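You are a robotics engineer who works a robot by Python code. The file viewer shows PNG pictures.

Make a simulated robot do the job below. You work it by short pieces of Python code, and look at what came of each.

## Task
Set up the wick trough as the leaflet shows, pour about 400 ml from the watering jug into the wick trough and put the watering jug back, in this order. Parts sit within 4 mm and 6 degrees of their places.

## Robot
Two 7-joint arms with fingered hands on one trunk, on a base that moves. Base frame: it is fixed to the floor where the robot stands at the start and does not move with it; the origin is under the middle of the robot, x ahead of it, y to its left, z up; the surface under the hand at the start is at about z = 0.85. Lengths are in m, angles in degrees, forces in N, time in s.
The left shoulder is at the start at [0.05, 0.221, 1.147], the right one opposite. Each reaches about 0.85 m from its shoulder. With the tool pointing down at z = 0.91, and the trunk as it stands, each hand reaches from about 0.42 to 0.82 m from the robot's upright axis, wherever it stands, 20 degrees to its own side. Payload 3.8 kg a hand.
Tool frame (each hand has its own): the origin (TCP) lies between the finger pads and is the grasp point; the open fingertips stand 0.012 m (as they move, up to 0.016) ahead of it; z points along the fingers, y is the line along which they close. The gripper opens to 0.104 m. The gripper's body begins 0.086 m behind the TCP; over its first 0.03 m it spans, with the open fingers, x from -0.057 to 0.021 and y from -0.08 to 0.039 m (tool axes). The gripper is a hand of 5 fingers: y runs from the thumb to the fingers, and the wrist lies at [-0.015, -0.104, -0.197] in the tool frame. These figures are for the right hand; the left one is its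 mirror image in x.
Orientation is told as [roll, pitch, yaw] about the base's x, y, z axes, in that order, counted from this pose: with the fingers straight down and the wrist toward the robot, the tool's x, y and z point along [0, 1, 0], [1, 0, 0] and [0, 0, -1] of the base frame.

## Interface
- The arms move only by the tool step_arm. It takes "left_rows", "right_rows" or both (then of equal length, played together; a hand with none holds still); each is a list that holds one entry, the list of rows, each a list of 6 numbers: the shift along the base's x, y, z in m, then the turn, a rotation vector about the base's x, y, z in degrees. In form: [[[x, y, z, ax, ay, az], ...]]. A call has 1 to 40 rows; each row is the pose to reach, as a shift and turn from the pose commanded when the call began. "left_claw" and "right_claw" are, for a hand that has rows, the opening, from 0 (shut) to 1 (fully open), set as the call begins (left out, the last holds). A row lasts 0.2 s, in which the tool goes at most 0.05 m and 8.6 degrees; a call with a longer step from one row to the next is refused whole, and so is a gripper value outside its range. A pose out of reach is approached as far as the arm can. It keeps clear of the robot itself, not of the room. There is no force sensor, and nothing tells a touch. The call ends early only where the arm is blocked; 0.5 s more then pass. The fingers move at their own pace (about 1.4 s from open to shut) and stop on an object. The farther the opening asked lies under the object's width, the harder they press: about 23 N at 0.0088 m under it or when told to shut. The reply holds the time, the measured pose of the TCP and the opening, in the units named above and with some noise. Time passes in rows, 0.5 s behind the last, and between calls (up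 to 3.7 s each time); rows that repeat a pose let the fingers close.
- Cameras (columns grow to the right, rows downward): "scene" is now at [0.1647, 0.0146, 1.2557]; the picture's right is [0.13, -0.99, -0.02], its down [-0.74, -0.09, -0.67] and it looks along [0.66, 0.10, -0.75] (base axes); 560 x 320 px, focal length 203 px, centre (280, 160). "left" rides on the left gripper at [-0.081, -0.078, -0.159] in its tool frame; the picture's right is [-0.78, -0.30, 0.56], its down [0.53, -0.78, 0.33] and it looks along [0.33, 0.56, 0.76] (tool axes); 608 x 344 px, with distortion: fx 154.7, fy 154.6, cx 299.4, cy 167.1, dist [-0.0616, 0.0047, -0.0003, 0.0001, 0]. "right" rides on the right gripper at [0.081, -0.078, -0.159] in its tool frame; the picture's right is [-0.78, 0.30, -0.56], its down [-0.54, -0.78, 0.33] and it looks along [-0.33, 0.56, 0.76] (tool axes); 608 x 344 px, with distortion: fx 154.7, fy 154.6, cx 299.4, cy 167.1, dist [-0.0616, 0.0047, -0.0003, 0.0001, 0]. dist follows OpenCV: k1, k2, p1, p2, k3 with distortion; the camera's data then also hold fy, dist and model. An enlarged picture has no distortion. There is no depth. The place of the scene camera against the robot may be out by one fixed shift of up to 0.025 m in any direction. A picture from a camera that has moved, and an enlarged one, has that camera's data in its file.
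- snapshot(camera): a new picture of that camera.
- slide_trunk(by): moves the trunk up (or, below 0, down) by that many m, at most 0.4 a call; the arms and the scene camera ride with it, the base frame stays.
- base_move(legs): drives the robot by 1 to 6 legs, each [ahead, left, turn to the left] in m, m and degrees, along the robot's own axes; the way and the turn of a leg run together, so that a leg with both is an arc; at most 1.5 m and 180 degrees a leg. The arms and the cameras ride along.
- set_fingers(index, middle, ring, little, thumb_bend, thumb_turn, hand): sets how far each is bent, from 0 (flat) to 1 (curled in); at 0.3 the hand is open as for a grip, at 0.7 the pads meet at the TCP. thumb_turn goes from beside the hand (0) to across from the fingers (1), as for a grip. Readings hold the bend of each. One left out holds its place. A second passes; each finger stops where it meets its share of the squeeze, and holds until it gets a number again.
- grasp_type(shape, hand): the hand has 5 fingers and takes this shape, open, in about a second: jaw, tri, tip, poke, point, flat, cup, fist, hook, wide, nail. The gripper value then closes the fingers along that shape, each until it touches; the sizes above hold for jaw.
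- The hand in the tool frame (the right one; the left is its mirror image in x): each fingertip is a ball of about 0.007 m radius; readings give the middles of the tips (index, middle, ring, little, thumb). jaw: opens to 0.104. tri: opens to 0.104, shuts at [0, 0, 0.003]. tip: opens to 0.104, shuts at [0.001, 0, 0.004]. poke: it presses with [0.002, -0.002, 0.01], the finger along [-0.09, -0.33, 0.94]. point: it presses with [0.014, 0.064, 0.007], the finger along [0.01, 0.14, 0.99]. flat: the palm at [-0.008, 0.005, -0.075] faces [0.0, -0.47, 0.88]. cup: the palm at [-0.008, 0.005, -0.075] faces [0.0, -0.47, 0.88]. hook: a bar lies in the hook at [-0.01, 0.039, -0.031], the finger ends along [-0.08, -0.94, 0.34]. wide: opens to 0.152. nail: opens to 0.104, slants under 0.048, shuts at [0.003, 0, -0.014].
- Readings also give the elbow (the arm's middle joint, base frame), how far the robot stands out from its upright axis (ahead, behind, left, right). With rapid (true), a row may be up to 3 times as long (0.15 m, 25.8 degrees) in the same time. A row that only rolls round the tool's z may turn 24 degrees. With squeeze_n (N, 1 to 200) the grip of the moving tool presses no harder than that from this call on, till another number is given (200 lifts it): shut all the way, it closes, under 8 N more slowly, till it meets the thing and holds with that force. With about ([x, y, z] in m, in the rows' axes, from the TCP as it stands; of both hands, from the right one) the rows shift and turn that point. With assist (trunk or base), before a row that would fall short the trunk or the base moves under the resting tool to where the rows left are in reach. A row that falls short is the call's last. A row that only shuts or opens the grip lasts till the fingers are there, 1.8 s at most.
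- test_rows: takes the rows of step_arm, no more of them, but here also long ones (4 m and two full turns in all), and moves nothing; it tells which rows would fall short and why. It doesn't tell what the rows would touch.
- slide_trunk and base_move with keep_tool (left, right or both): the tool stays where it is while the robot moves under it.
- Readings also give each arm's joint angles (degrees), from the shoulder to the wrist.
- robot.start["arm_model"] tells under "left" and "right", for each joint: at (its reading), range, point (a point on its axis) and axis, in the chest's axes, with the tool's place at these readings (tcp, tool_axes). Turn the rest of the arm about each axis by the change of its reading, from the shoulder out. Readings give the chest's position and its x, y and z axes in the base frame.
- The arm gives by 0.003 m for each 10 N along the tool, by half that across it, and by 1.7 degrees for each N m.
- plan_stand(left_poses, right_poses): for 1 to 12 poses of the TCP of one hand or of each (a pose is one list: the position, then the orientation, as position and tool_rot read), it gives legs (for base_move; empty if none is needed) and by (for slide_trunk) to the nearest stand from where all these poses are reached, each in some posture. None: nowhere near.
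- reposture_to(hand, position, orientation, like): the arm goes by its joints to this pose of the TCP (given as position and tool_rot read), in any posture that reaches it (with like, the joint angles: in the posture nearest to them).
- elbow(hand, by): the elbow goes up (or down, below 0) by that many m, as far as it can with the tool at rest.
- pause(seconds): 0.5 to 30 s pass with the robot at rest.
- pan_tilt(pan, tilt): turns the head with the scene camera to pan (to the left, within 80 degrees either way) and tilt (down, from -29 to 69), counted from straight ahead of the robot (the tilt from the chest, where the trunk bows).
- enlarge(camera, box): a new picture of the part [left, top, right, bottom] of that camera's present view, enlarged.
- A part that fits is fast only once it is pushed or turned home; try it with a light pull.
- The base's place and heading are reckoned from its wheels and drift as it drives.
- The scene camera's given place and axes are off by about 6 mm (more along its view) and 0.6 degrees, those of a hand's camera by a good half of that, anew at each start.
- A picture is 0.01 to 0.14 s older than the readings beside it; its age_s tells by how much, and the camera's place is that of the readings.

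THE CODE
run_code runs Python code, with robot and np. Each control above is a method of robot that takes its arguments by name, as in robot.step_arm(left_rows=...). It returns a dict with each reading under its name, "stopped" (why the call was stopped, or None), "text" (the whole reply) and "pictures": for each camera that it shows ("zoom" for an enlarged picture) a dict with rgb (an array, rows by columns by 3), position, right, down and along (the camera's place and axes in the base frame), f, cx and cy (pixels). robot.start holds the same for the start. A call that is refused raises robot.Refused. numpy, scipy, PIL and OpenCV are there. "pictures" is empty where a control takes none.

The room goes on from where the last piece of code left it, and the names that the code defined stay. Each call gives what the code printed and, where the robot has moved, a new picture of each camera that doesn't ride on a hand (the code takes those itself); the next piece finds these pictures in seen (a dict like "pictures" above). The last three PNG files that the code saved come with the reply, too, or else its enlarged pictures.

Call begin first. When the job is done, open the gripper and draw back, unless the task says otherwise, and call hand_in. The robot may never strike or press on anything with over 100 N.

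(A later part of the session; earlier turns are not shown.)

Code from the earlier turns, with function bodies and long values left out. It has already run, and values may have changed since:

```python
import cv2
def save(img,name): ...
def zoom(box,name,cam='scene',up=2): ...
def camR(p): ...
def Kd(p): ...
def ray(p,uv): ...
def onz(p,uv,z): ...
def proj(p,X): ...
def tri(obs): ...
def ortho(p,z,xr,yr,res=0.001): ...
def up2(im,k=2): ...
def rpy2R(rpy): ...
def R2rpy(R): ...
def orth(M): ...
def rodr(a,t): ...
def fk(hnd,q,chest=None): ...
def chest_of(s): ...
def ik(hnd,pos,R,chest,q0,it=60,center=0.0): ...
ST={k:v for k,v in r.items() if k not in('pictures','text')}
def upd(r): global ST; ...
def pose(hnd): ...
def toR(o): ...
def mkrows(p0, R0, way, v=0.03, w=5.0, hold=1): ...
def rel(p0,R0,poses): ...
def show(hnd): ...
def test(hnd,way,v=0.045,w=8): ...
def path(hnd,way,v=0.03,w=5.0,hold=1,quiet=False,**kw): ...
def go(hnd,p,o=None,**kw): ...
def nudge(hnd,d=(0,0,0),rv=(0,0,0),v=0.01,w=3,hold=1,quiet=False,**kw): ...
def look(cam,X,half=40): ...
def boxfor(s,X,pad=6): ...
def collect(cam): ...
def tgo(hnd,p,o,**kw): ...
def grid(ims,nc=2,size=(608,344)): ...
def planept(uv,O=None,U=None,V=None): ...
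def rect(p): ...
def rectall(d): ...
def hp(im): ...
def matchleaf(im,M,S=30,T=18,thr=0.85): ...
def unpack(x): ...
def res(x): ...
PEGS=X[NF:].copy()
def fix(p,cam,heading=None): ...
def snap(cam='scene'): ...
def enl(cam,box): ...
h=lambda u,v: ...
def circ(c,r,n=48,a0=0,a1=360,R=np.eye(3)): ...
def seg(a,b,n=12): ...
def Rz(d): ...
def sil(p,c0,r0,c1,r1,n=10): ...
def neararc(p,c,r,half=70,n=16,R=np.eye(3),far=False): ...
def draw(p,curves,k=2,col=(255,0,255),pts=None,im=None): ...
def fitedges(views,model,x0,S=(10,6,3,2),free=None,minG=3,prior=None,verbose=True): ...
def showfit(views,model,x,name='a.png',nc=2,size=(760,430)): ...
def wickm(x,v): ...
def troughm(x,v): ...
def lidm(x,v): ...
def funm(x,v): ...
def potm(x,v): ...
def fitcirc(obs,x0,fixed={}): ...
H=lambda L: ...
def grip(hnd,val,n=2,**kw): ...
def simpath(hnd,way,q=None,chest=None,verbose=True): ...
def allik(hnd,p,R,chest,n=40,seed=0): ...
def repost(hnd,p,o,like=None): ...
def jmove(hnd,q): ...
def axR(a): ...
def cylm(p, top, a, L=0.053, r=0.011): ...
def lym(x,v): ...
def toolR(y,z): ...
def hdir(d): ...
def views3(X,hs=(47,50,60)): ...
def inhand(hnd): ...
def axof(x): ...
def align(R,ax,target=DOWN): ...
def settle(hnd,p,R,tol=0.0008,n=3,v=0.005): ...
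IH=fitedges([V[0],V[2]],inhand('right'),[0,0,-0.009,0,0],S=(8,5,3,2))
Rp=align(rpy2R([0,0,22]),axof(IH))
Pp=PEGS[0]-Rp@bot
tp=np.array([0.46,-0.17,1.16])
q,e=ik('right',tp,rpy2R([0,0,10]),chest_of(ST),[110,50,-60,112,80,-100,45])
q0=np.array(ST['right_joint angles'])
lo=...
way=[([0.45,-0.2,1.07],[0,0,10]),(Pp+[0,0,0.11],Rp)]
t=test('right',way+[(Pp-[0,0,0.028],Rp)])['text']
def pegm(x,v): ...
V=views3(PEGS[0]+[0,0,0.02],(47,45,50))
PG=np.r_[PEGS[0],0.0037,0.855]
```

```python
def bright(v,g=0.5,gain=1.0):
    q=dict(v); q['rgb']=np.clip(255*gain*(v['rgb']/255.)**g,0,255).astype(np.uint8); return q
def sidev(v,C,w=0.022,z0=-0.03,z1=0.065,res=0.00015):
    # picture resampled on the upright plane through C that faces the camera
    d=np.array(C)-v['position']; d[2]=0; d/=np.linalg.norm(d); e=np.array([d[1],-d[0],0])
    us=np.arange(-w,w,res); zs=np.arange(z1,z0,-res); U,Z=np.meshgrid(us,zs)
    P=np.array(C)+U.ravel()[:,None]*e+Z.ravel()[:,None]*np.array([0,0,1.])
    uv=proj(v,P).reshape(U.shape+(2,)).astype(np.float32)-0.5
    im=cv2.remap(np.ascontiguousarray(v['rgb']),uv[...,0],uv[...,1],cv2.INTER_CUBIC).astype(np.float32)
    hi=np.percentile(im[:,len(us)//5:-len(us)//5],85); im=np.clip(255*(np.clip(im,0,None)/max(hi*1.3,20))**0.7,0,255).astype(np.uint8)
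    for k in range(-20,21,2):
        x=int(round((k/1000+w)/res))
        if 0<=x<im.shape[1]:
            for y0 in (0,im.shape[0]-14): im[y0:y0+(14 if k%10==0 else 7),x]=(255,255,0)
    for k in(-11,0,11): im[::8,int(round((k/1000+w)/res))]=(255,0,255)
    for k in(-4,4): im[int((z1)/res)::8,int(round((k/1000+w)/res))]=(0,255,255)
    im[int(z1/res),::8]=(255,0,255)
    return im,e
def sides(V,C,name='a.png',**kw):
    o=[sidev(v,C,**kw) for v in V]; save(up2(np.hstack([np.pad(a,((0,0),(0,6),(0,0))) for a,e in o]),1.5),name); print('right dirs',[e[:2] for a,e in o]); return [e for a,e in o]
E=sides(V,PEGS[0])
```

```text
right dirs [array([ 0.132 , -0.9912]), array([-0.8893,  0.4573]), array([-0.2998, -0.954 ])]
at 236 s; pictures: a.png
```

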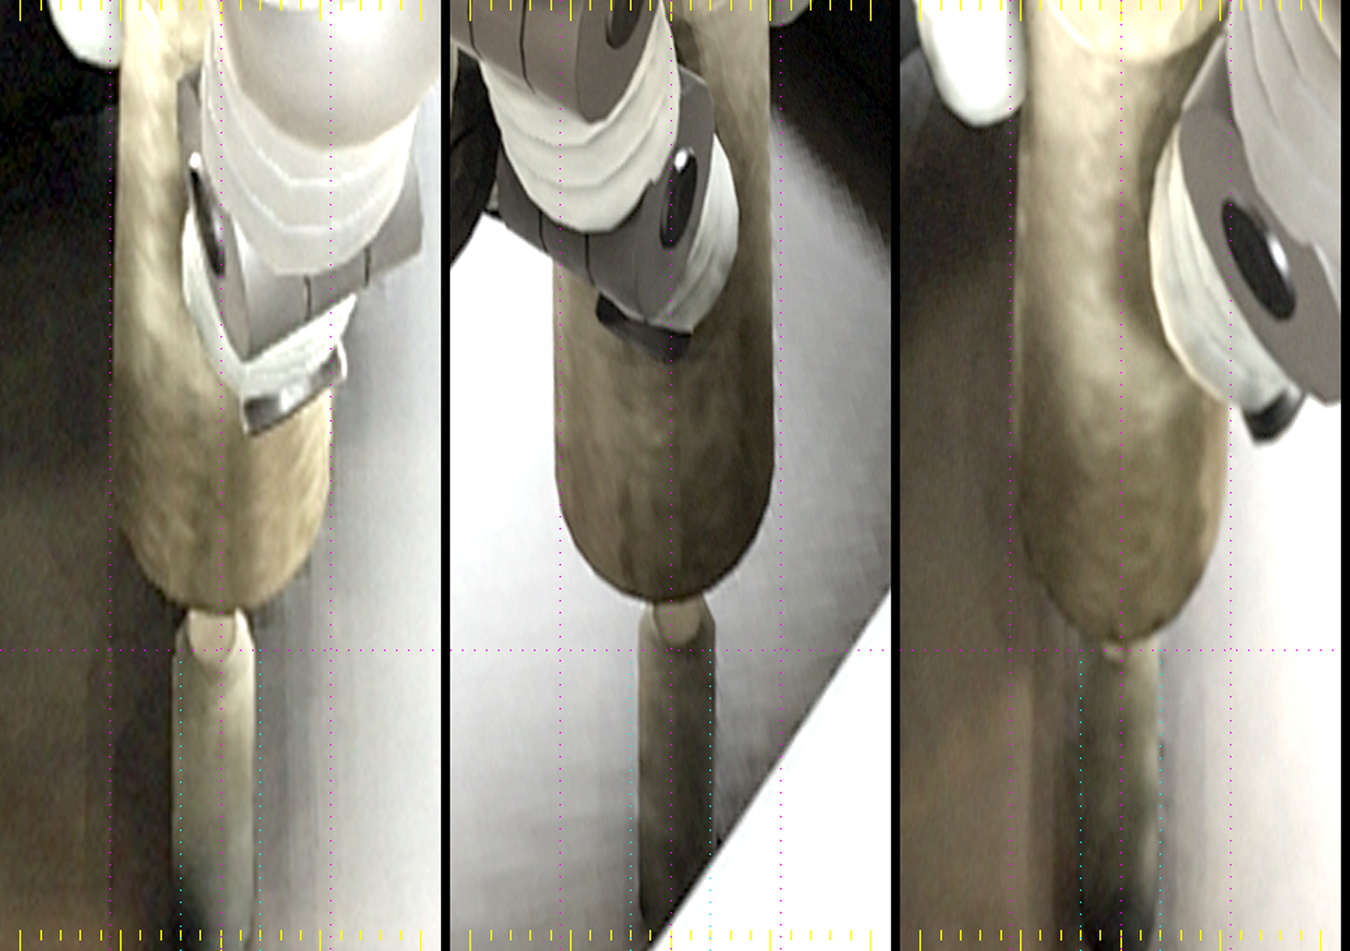

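```python
nudge('right',[-0.001,0.0006,-0.014],v=0.003,hold=2)
V=views3(PEGS[0]+[0,0,0.015],(47,45,50)); E=sides(V,PEGS[0])
```

```text
right [0.3736, 0.0461, 0.9309] [2.6, -1.9, 21.6] w 0.0105 q [78.0, 28.6, -76.4, 132.6, 41.1, -92.4, 73.8] elb [0.3064, -0.3381, 1.0463] chest [0.0146, -0.0001, 1.142]
right dirs [array([ 0.1324, -0.9912]), array([-0.8893,  0.4573]), array([-0.3015, -0.9535])]
at 237 s; pictures: scene, a.png
```

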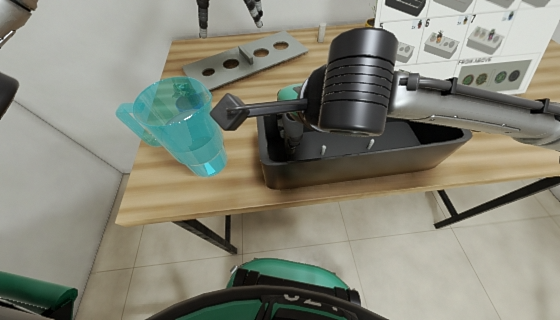

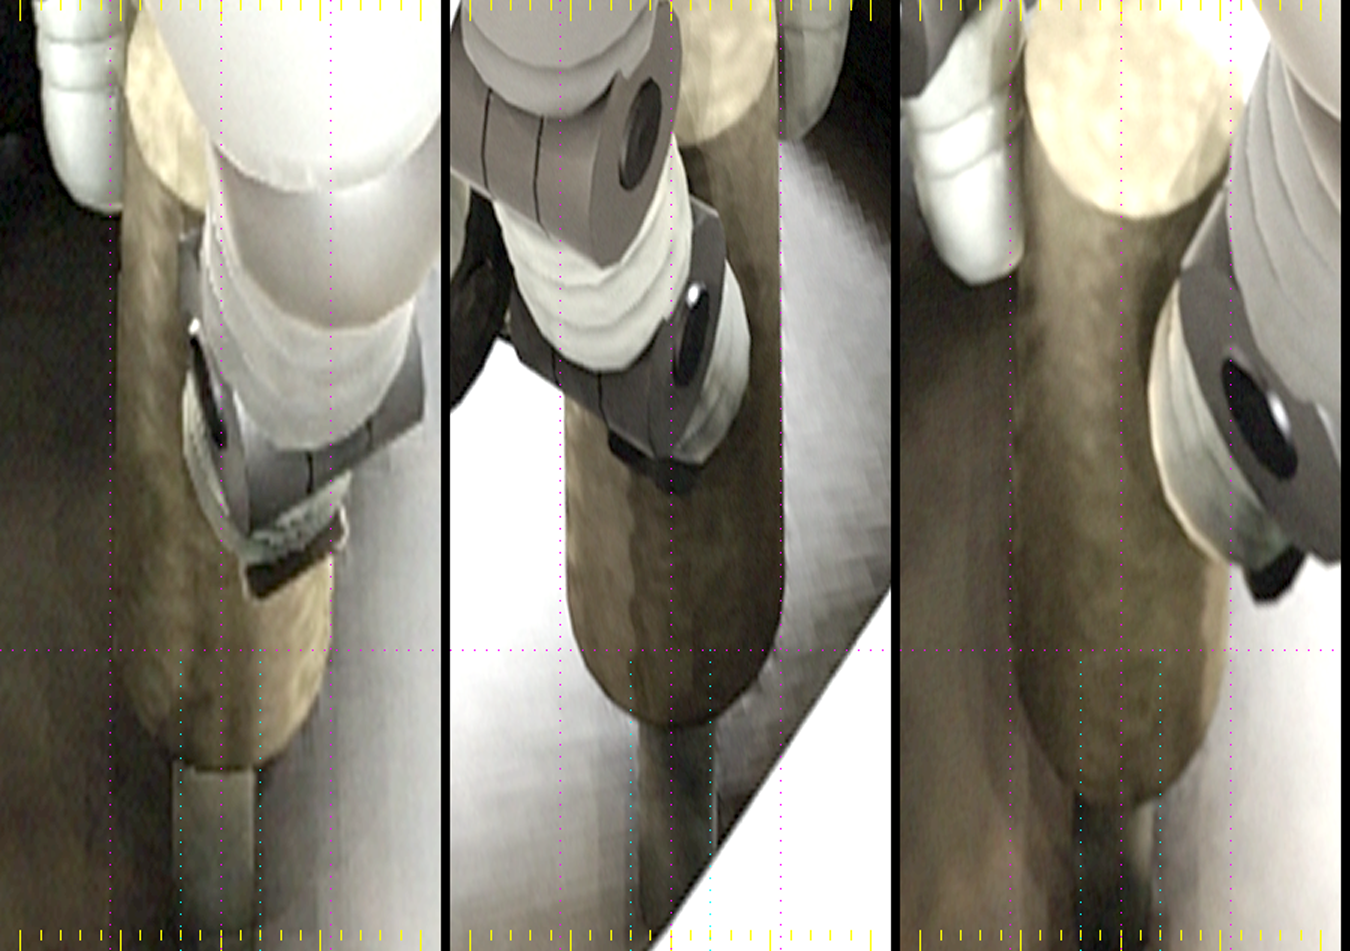

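```python
nudge('right',[0.0002,0.001,-0.002],v=0.001,hold=2)
V=views3(PEGS[0]+[0,0,0.015],(47,45,50)); E=sides(V,PEGS[0],'a.png')
nudge('right',[0,0,-0.010],v=0.0015,hold=2)
V=views3(PEGS[0]+[0,0,0.010],(47,45,50)); E=sides(V,PEGS[0],'b.png',z0=-0.045,z1=0.05)
```

```text
right [0.3723, 0.048, 0.9294] [2.6, -1.7, 21.6] w 0.0105 q [77.8, 28.2, -76.7, 132.3, 40.7, -92.4, 73.9] elb [0.3081, -0.334, 1.0444] chest [0.0147, -0.0001, 1.142]
right dirs [array([ 0.132 , -0.9912]), array([-0.8893,  0.4573]), array([-0.3183, -0.948 ])]
right [0.3751, 0.0481, 0.9182] [2.6, -1.7, 21.6] w 0.0105 q [76.8, 28.6, -77.8, 132.0, 39.1, -91.3, 73.9] elb [0.3078, -0.3362, 1.0405] chest [0.0146, -0.0002, 1.142]
right dirs [array([ 0.1324, -0.9912]), array([-0.8894,  0.4571]), array([-0.3138, -0.9495])]
at 240 s; pictures: scene, a.png, b.png
```

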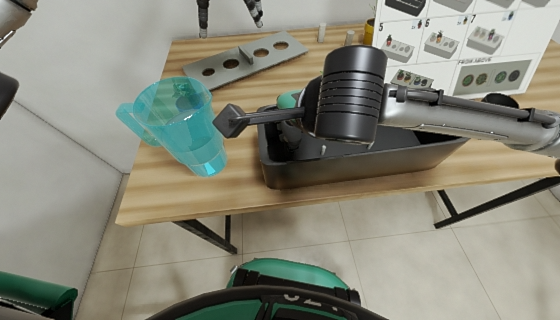

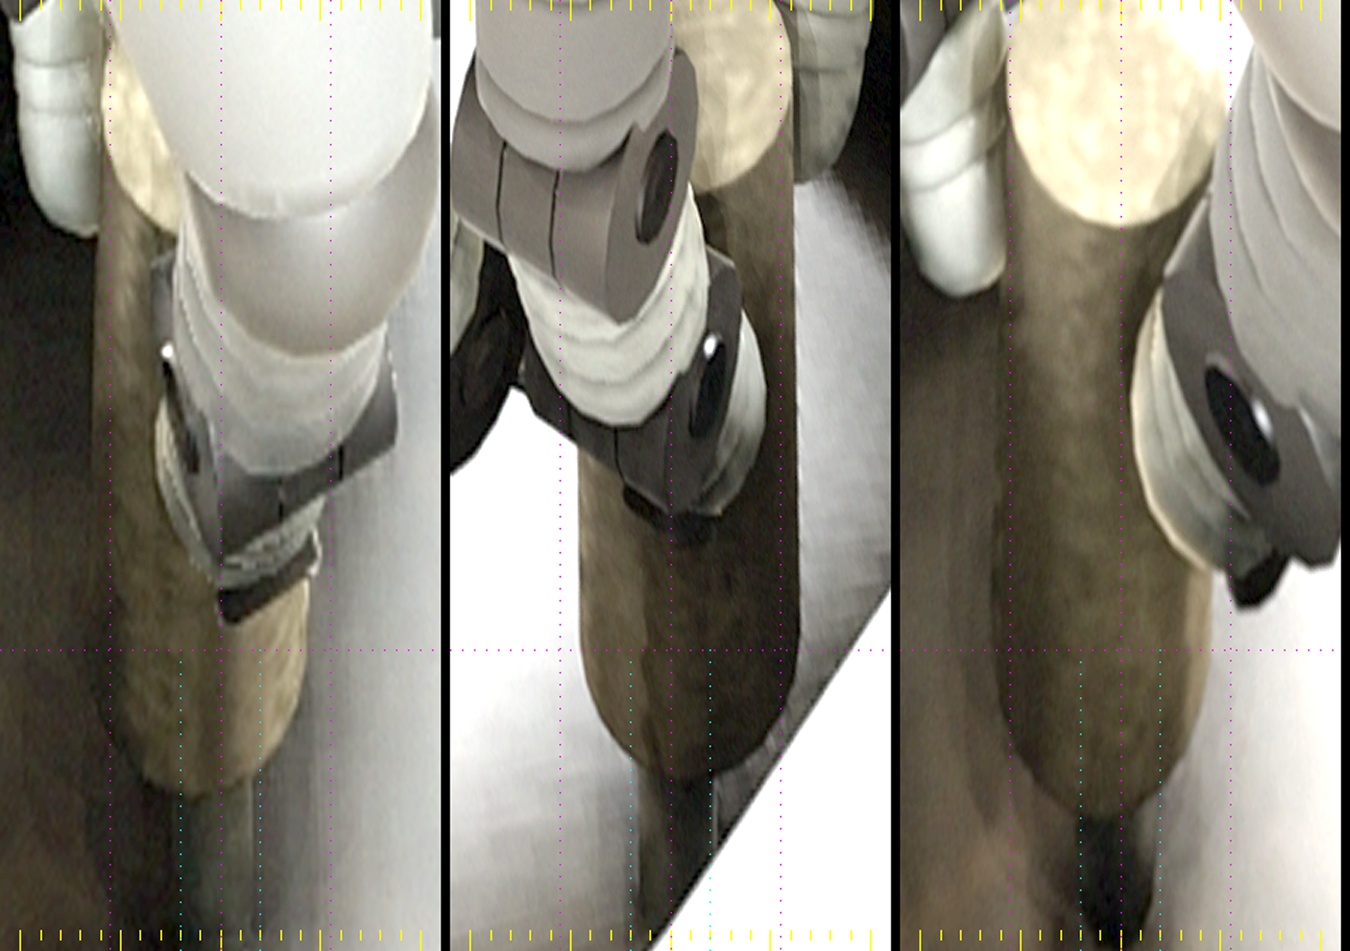

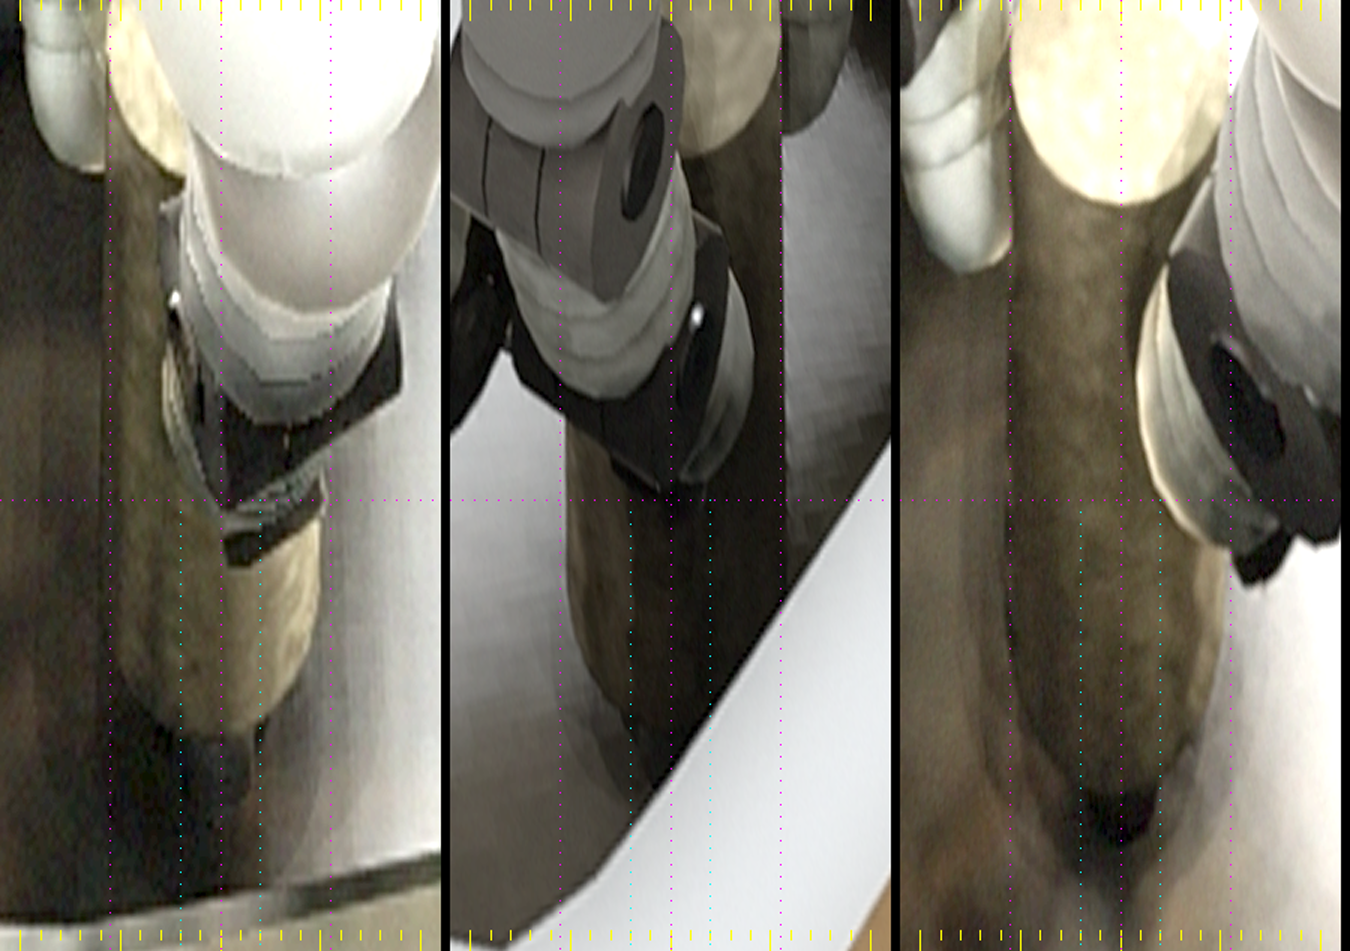

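```python
nudge('right',[0,0,-0.014],v=0.002,hold=2)
V=views3(PEGS[0]+[0,0,0.0],(47,45,50)); E=sides(V,PEGS[0],'a.png',z0=-0.055,z1=0.045)
nudge('right',[0,0,-0.009],v=0.0015,hold=2); print(ST['right_fingertips'])
V=views3(PEGS[0]+[0,0,0.0],(47,45,50)); E=sides(V,PEGS[0],'b.png',z0=-0.055,z1=0.045)
```

```text
right [0.3748, 0.0481, 0.9052] [2.6, -1.7, 21.6] w 0.0105 q [76.3, 29.2, -80.2, 131.7, 37.1, -89.5, 74.7] elb [0.303, -0.3358, 1.0382] chest [0.0145, -0.0002, 1.1425]
right dirs [array([ 0.1323, -0.9912]), array([-0.8892,  0.4575]), array([-0.3162, -0.9487])]
right [0.3747, 0.0494, 0.8992] [2.6, -2.1, 21.6] w 0.0108 q [75.7, 29.2, -80.8, 131.6, 35.9, -89.0, 74.8] elb [0.3025, -0.3382, 1.0368] chest [0.0148, 0.0018, 1.1438]
[[0.009, 0.011, 0.004], [-0.0088, 0.0143, 0.0029], [-0.0241, -0.0046, -0.0652], [-0.0376, -0.0045, -0.0704], [0.0008, -0.0144, 0.0028]]
right dirs [array([ 0.132 , -0.9912]), array([-0.8902,  0.4555]), array([-0.3217, -0.9468])]
at 244 s; pictures: scene, a.png, b.png
```

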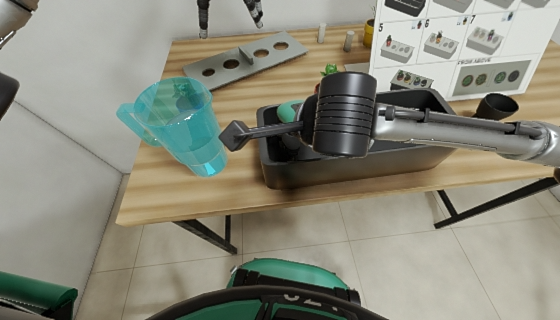

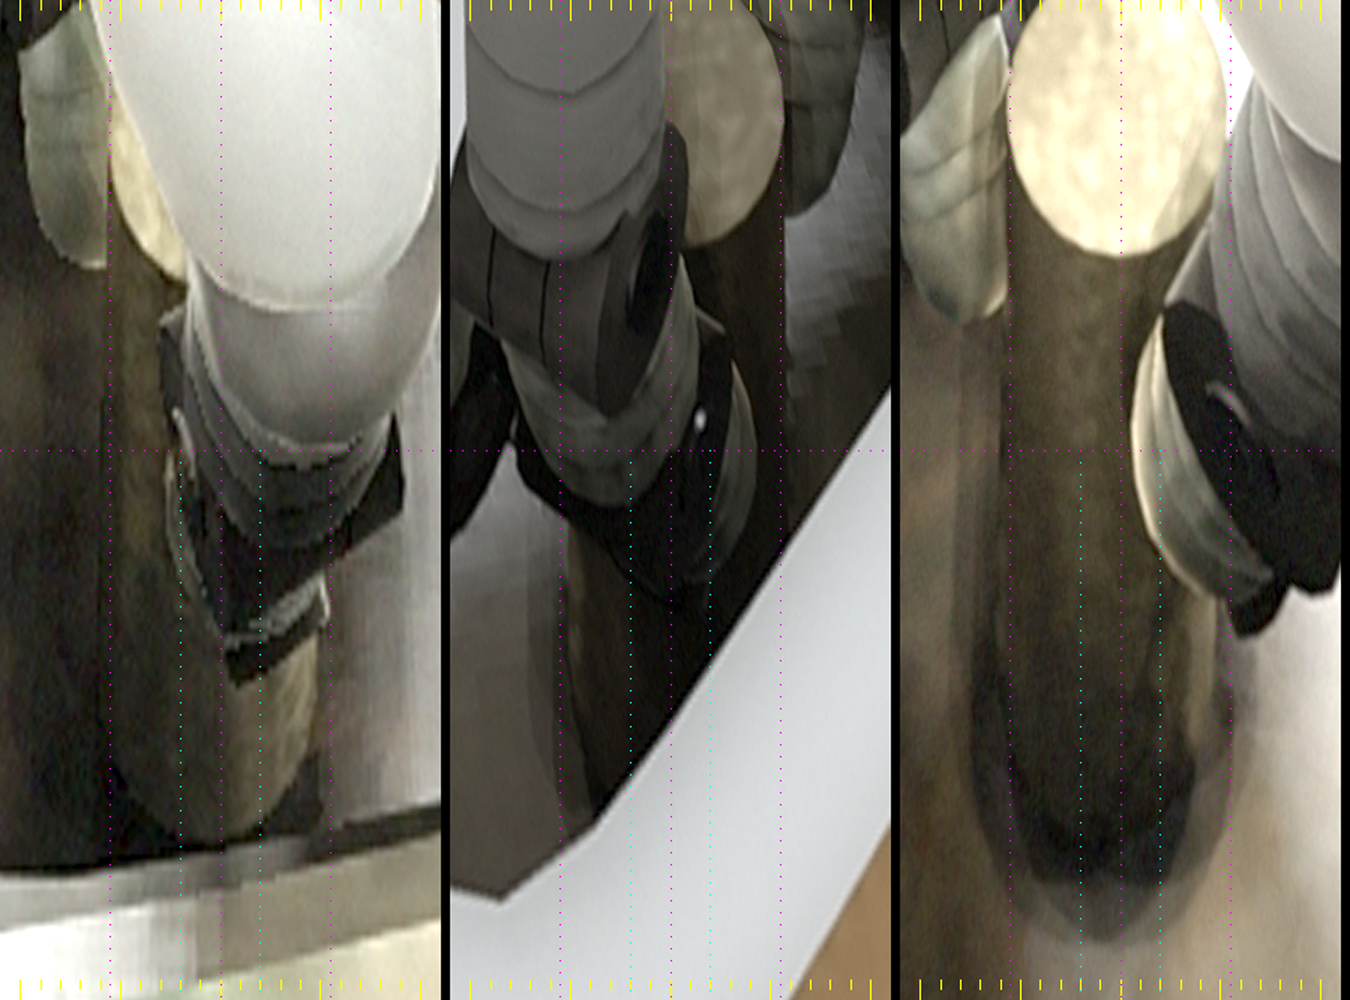

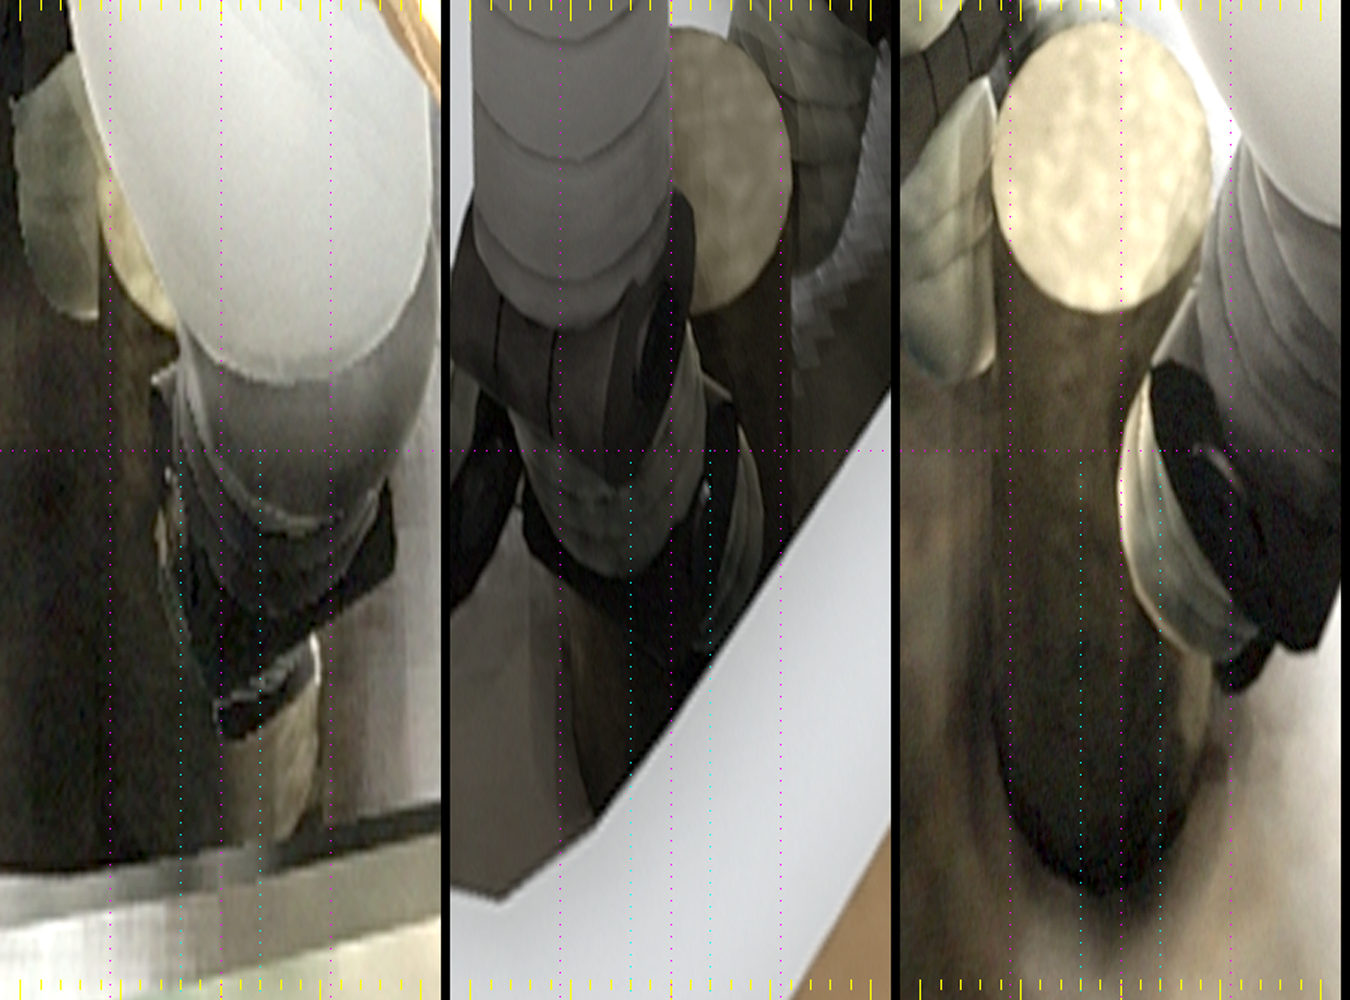

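```python
nudge('right',[0,0,-0.002],v=0.001,hold=3)
V=views3(PEGS[0]+[0,0,0.01],(47,45,50)); E=sides(V[1:],PEGS[0],'a.png',z0=-0.02,z1=0.055)
nudge('right',[0,0,0.004],v=0.002,hold=1)
grip('right',0.0,3,squeeze_n=2)
nudge('right',[0,0,0.007],v=0.002,hold=2)
V=views3(PEGS[0]+[0,0,0.01],(47,45,50)); E=sides(V[1:],PEGS[0],'b.png',z0=-0.02,z1=0.055)
```

```text
right [0.3744, 0.0492, 0.8988] [2.6, -2.1, 21.6] w 0.0107 q [75.5, 29.4, -80.9, 131.7, 35.6, -88.9, 74.9] elb [0.3047, -0.3407, 1.0354] chest [0.0144, 0.0017, 1.1438]
right dirs [array([-0.8906,  0.4548]), array([-0.3096, -0.9509])]
right [0.3746, 0.0489, 0.8993] [2.7, -1.9, 21.5] w 0.0106 q [75.6, 29.4, -80.7, 131.7, 36.0, -89.0, 74.7] elb [0.3012, -0.3372, 1.0347] chest [0.0148, 0.0019, 1.1437]
right w 0.0136 bend [0.64, 0.64, 1.0, 1.0, 0.65, 1.0] tips [[0.0085, 0.0131, 0.0037], [-0.0093, 0.0148, 0.0025], [-0.0247, -0.0061, -0.0633], [-0.0363, -0.0056, -0.0674], [0.0, -0.0146, 0.0023]]
right [0.3738, 0.0467, 0.905] [2.6, -1.9, 21.6] w 0.012 q [75.9, 29.3, -80.0, 131.9, 36.9, -89.6, 74.5] elb [0.3031, -0.3361, 1.0373] chest [0.0153, 0.0017, 1.1438]
right dirs [array([-0.8894,  0.4571]), array([-0.308 , -0.9514])]
at 248 s; pictures: scene, a.png, b.png
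```

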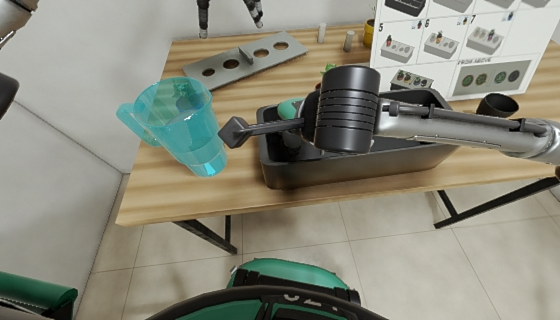

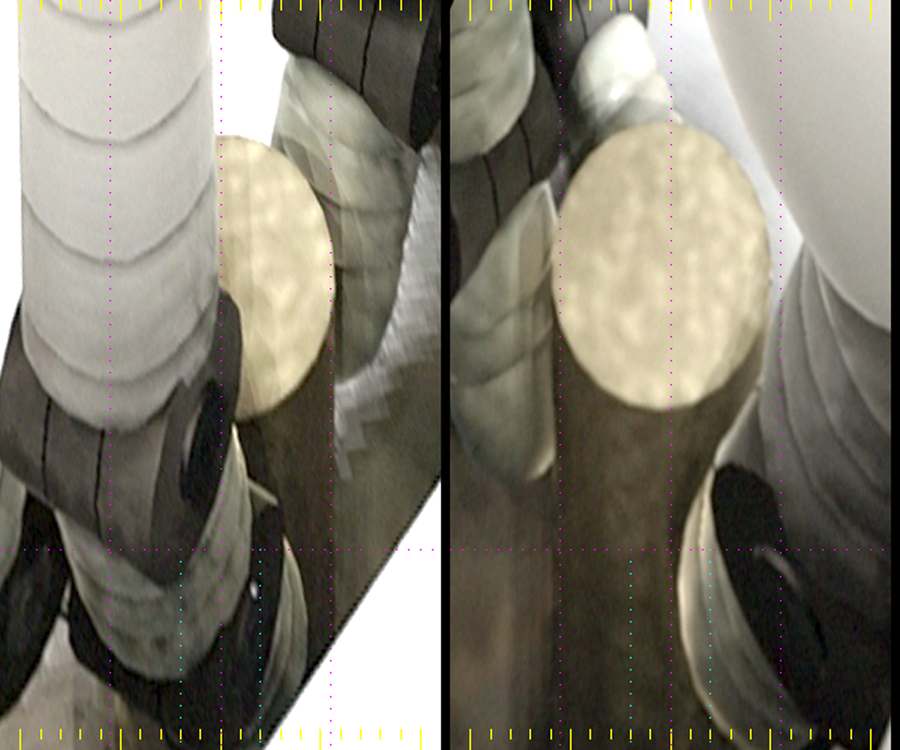

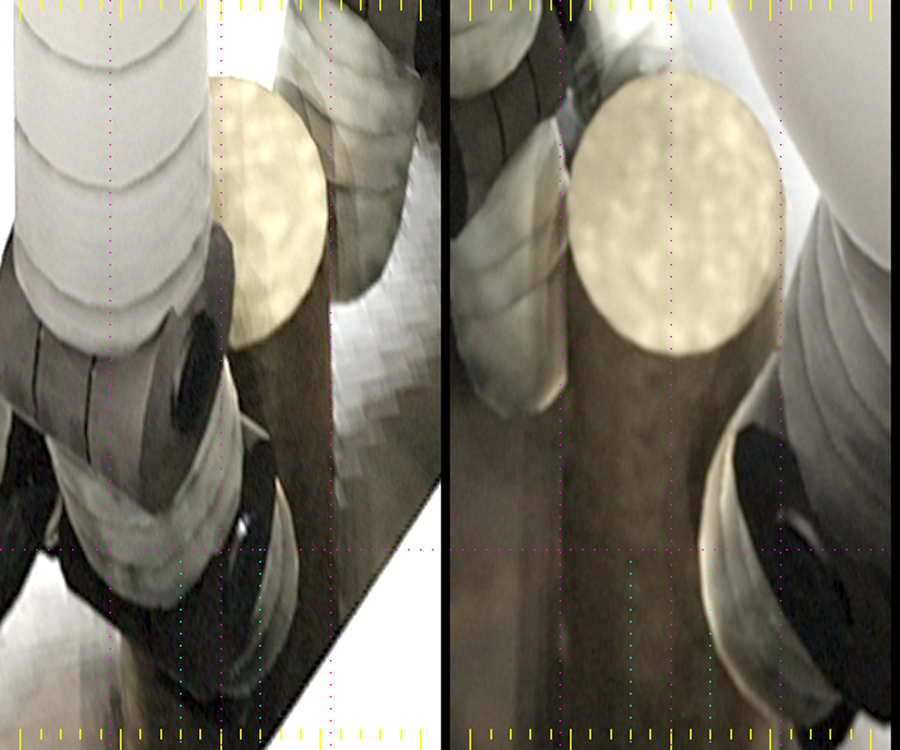

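```python
grip('right',0.0,2,squeeze_n=15)
nudge('right',[0,0,-0.011],v=0.002,hold=2)
nudge('right',[0,0,0.002],v=0.002,hold=1)
grip('right',0.22,3); grip('right',0.36,3)
nudge('right',[0,0,0.04],v=0.005); nudge('right',[0,0,0.10],v=0.015)
go('right',[0.42,-0.16,1.08],[0,0,22],v=0.02); upd(robot.pause(seconds=0.5))
V=views3(PEGS[0]+[0,0,0.0],(47,45,50))
W1=fitedges(V,wickm,[PEGS[0][0],PEGS[0][1],0.908,0.011,0.855],S=(6,4,3,2)); showfit(V,wickm,W1)
V2=views3(PEGS[1]+[0,0,-0.01],(47,45,50))
PG=fitedges(V2,pegm,np.r_[PEGS[1][:2],0.8825,0.004,0.855],S=(6,4,3,2)); showfit(V2,pegm,PG,'b.png')
```

```text
right w 0.0121 bend [0.65, 0.64, 1.0, 1.0, 0.66, 1.0] tips [[0.009, 0.0131, 0.0035], [-0.0087, 0.0154, 0.0033], [-0.0253, -0.0067, -0.0628], [-0.0367, -0.0065, -0.0693], [-0.0008, -0.014, 0.0035]]
right [0.3735, 0.0486, 0.8986] [2.6, -2.1, 21.7] w 0.0127 q [75.2, 29.3, -80.7, 131.7, 35.5, -89.0, 74.7] elb [0.3015, -0.3382, 1.0344] chest [0.0143, 0.0016, 1.1439]
right [0.3735, 0.0486, 0.8988] [2.6, -2.0, 21.7] w 0.0127 q [75.3, 29.2, -80.6, 131.7, 35.7, -89.1, 74.6] elb [0.3001, -0.3379, 1.0357] chest [0.0147, 0.0016, 1.1438]
right w 0.0219 bend [0.6, 0.61, 0.95, 0.97, 0.62, 1.0] tips [[0.0082, 0.0188, 0.0037], [-0.0093, 0.018, 0.0039], [-0.0254, -0.0069, -0.0558], [-0.0366, -0.0083, -0.0629], [0.0, -0.0199, 0.0031]]
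right w 0.0348 bend [0.55, 0.55, 0.95, 0.97, 0.56, 1.0] tips [[0.0084, 0.0261, 0.0038], [-0.0099, 0.0252, 0.0036], [-0.0254, -0.0069, -0.0558], [-0.0363, -0.0083, -0.0617], [0.0002, -0.026, 0.0027]]
right [0.3739, 0.0476, 0.9346] [2.6, -1.8, 21.5] w 0.0353 q [79.1, 28.1, -76.4, 132.2, 42.1, -92.6, 74.2] elb [0.3114, -0.333, 1.0524] chest [0.0136, -0.0011, 1.143]
right [0.3755, 0.048, 1.0342] [2.6, -1.8, 21.5] w 0.0353 q [88.0, 23.6, -63.8, 129.4, 57.2, -101.8, 71.9] elb [0.3293, -0.3129, 1.0963] chest [0.0136, -0.001, 1.1433]
right [0.4192, -0.16, 1.0806] [0.1, -0.1, 22.1] w 0.0353 q [80.1, 61.5, -40.7, 131.9, 79.3, -93.1, 40.8] elb [0.211, -0.4681, 1.1076] chest [0.0138, -0.0012, 1.1426]
fit [0.3753 0.0475 0.9096 0.0109 0.8561] n 89 med|e| 0.49
fit [ 0.3965 -0.0225  0.8841  0.0038  0.8563] n 69 med|e| 0.44
at 262 s; pictures: scene, a.png, b.png
```

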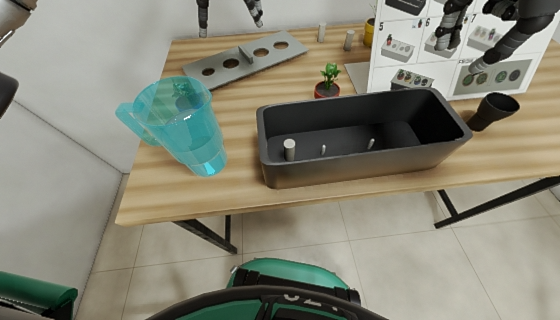

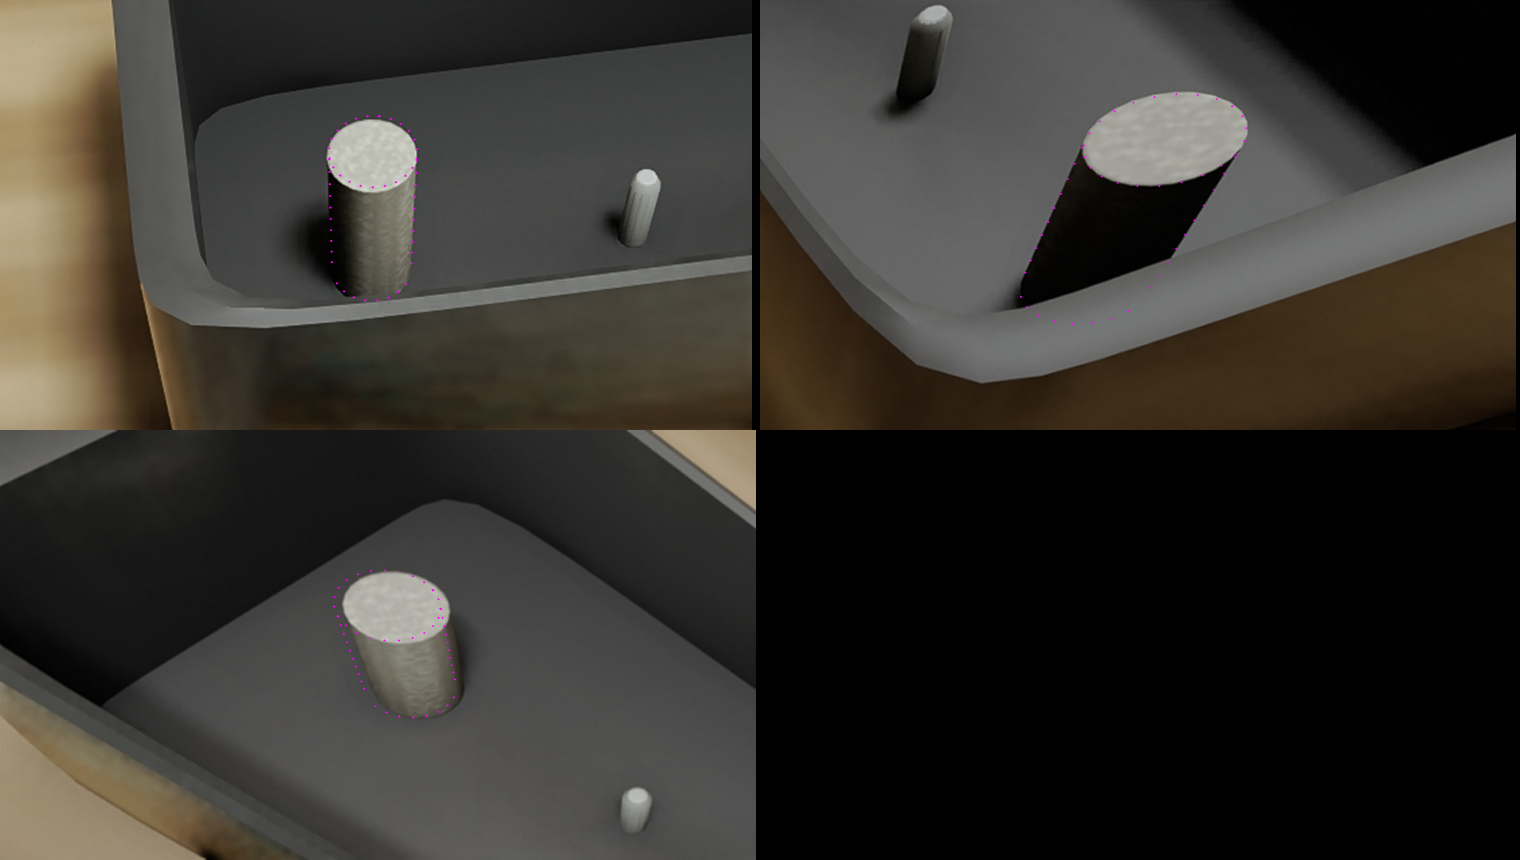

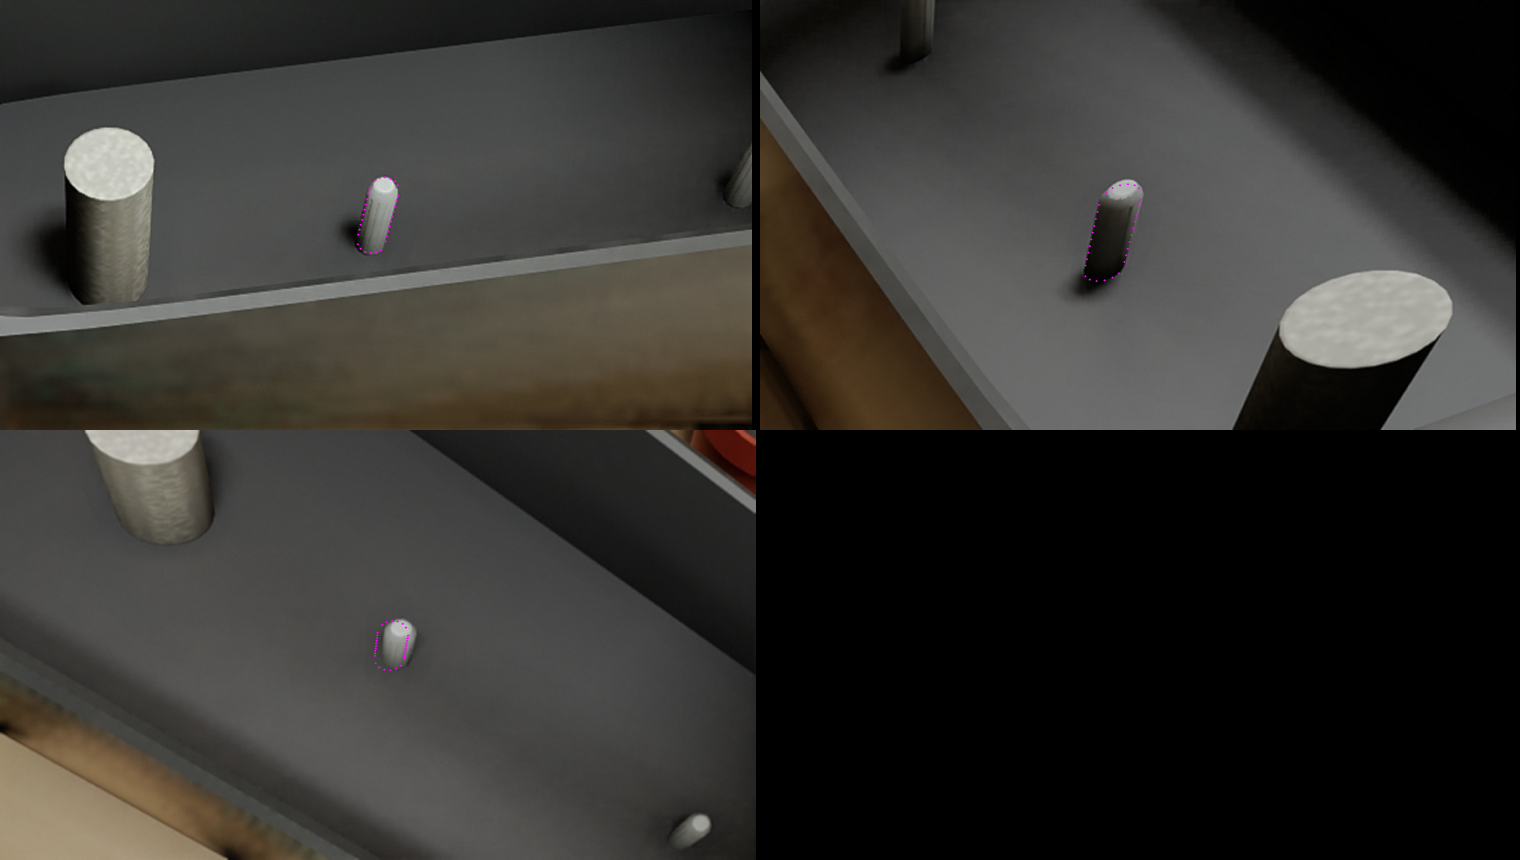

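```python
tgo('left',[0.62,0.20,1.12],[0,0,-60],v=0.02)
tgo('left',[0.76,0.16,1.10],[0,-20,-45],v=0.02); upd(robot.pause(seconds=0.5))
upd(robot.pan_tilt(pan=0,tilt=30)); upd(robot.pause(seconds=0.5))
YC=[0.865,-0.155,0.90]
VB=[look('scene',[0.845,-0.04,0.88],47),look('left',[0.845,-0.04,0.88],60)]
VY=[look('left',YC,50),look('left',[0.75,-0.12,0.93],130)]
WB=fitedges(VB,wickm,[0.866,0.0095,0.903,0.011,0.85],S=(10,6,3,2),free=[0,1]); WC=fitedges(VB,wickm,[0.823,-0.078,0.903,0.011,0.85],S=(10,6,3,2),free=[0,1])
save(grid([draw(v,wickm(WB,v)+wickm(WC,v)) for v in VB]+[v['rgb'] for v in VY],2,(760,430)),'a.png')
```

```text
left [0.6218, 0.2013, 1.1199] [0.1, 0.0, -60.0] w 0.1039 q [97.9, 35.2, -51.5, 61.8, 91.6, -92.2, -32.8] elb [0.3032, 0.3696, 1.1513] chest [0.0139, -0.0012, 1.1426]
left [0.7586, 0.16, 1.1003] [-0.1, -20.0, -45.0] w 0.1039 q [97.7, 18.6, -46.9, 31.3, 87.5, -65.2, -41.4] elb [0.3358, 0.2915, 1.1561] chest [0.0128, 0.0, 1.1447]
fit [0.8614 0.0089 0.903  0.011  0.85  ] n 86 med|e| 0.31
fit [ 0.8211 -0.0784  0.903   0.011   0.85  ] n 90 med|e| 0.44
at 269 s; pictures: scene, a.png
```

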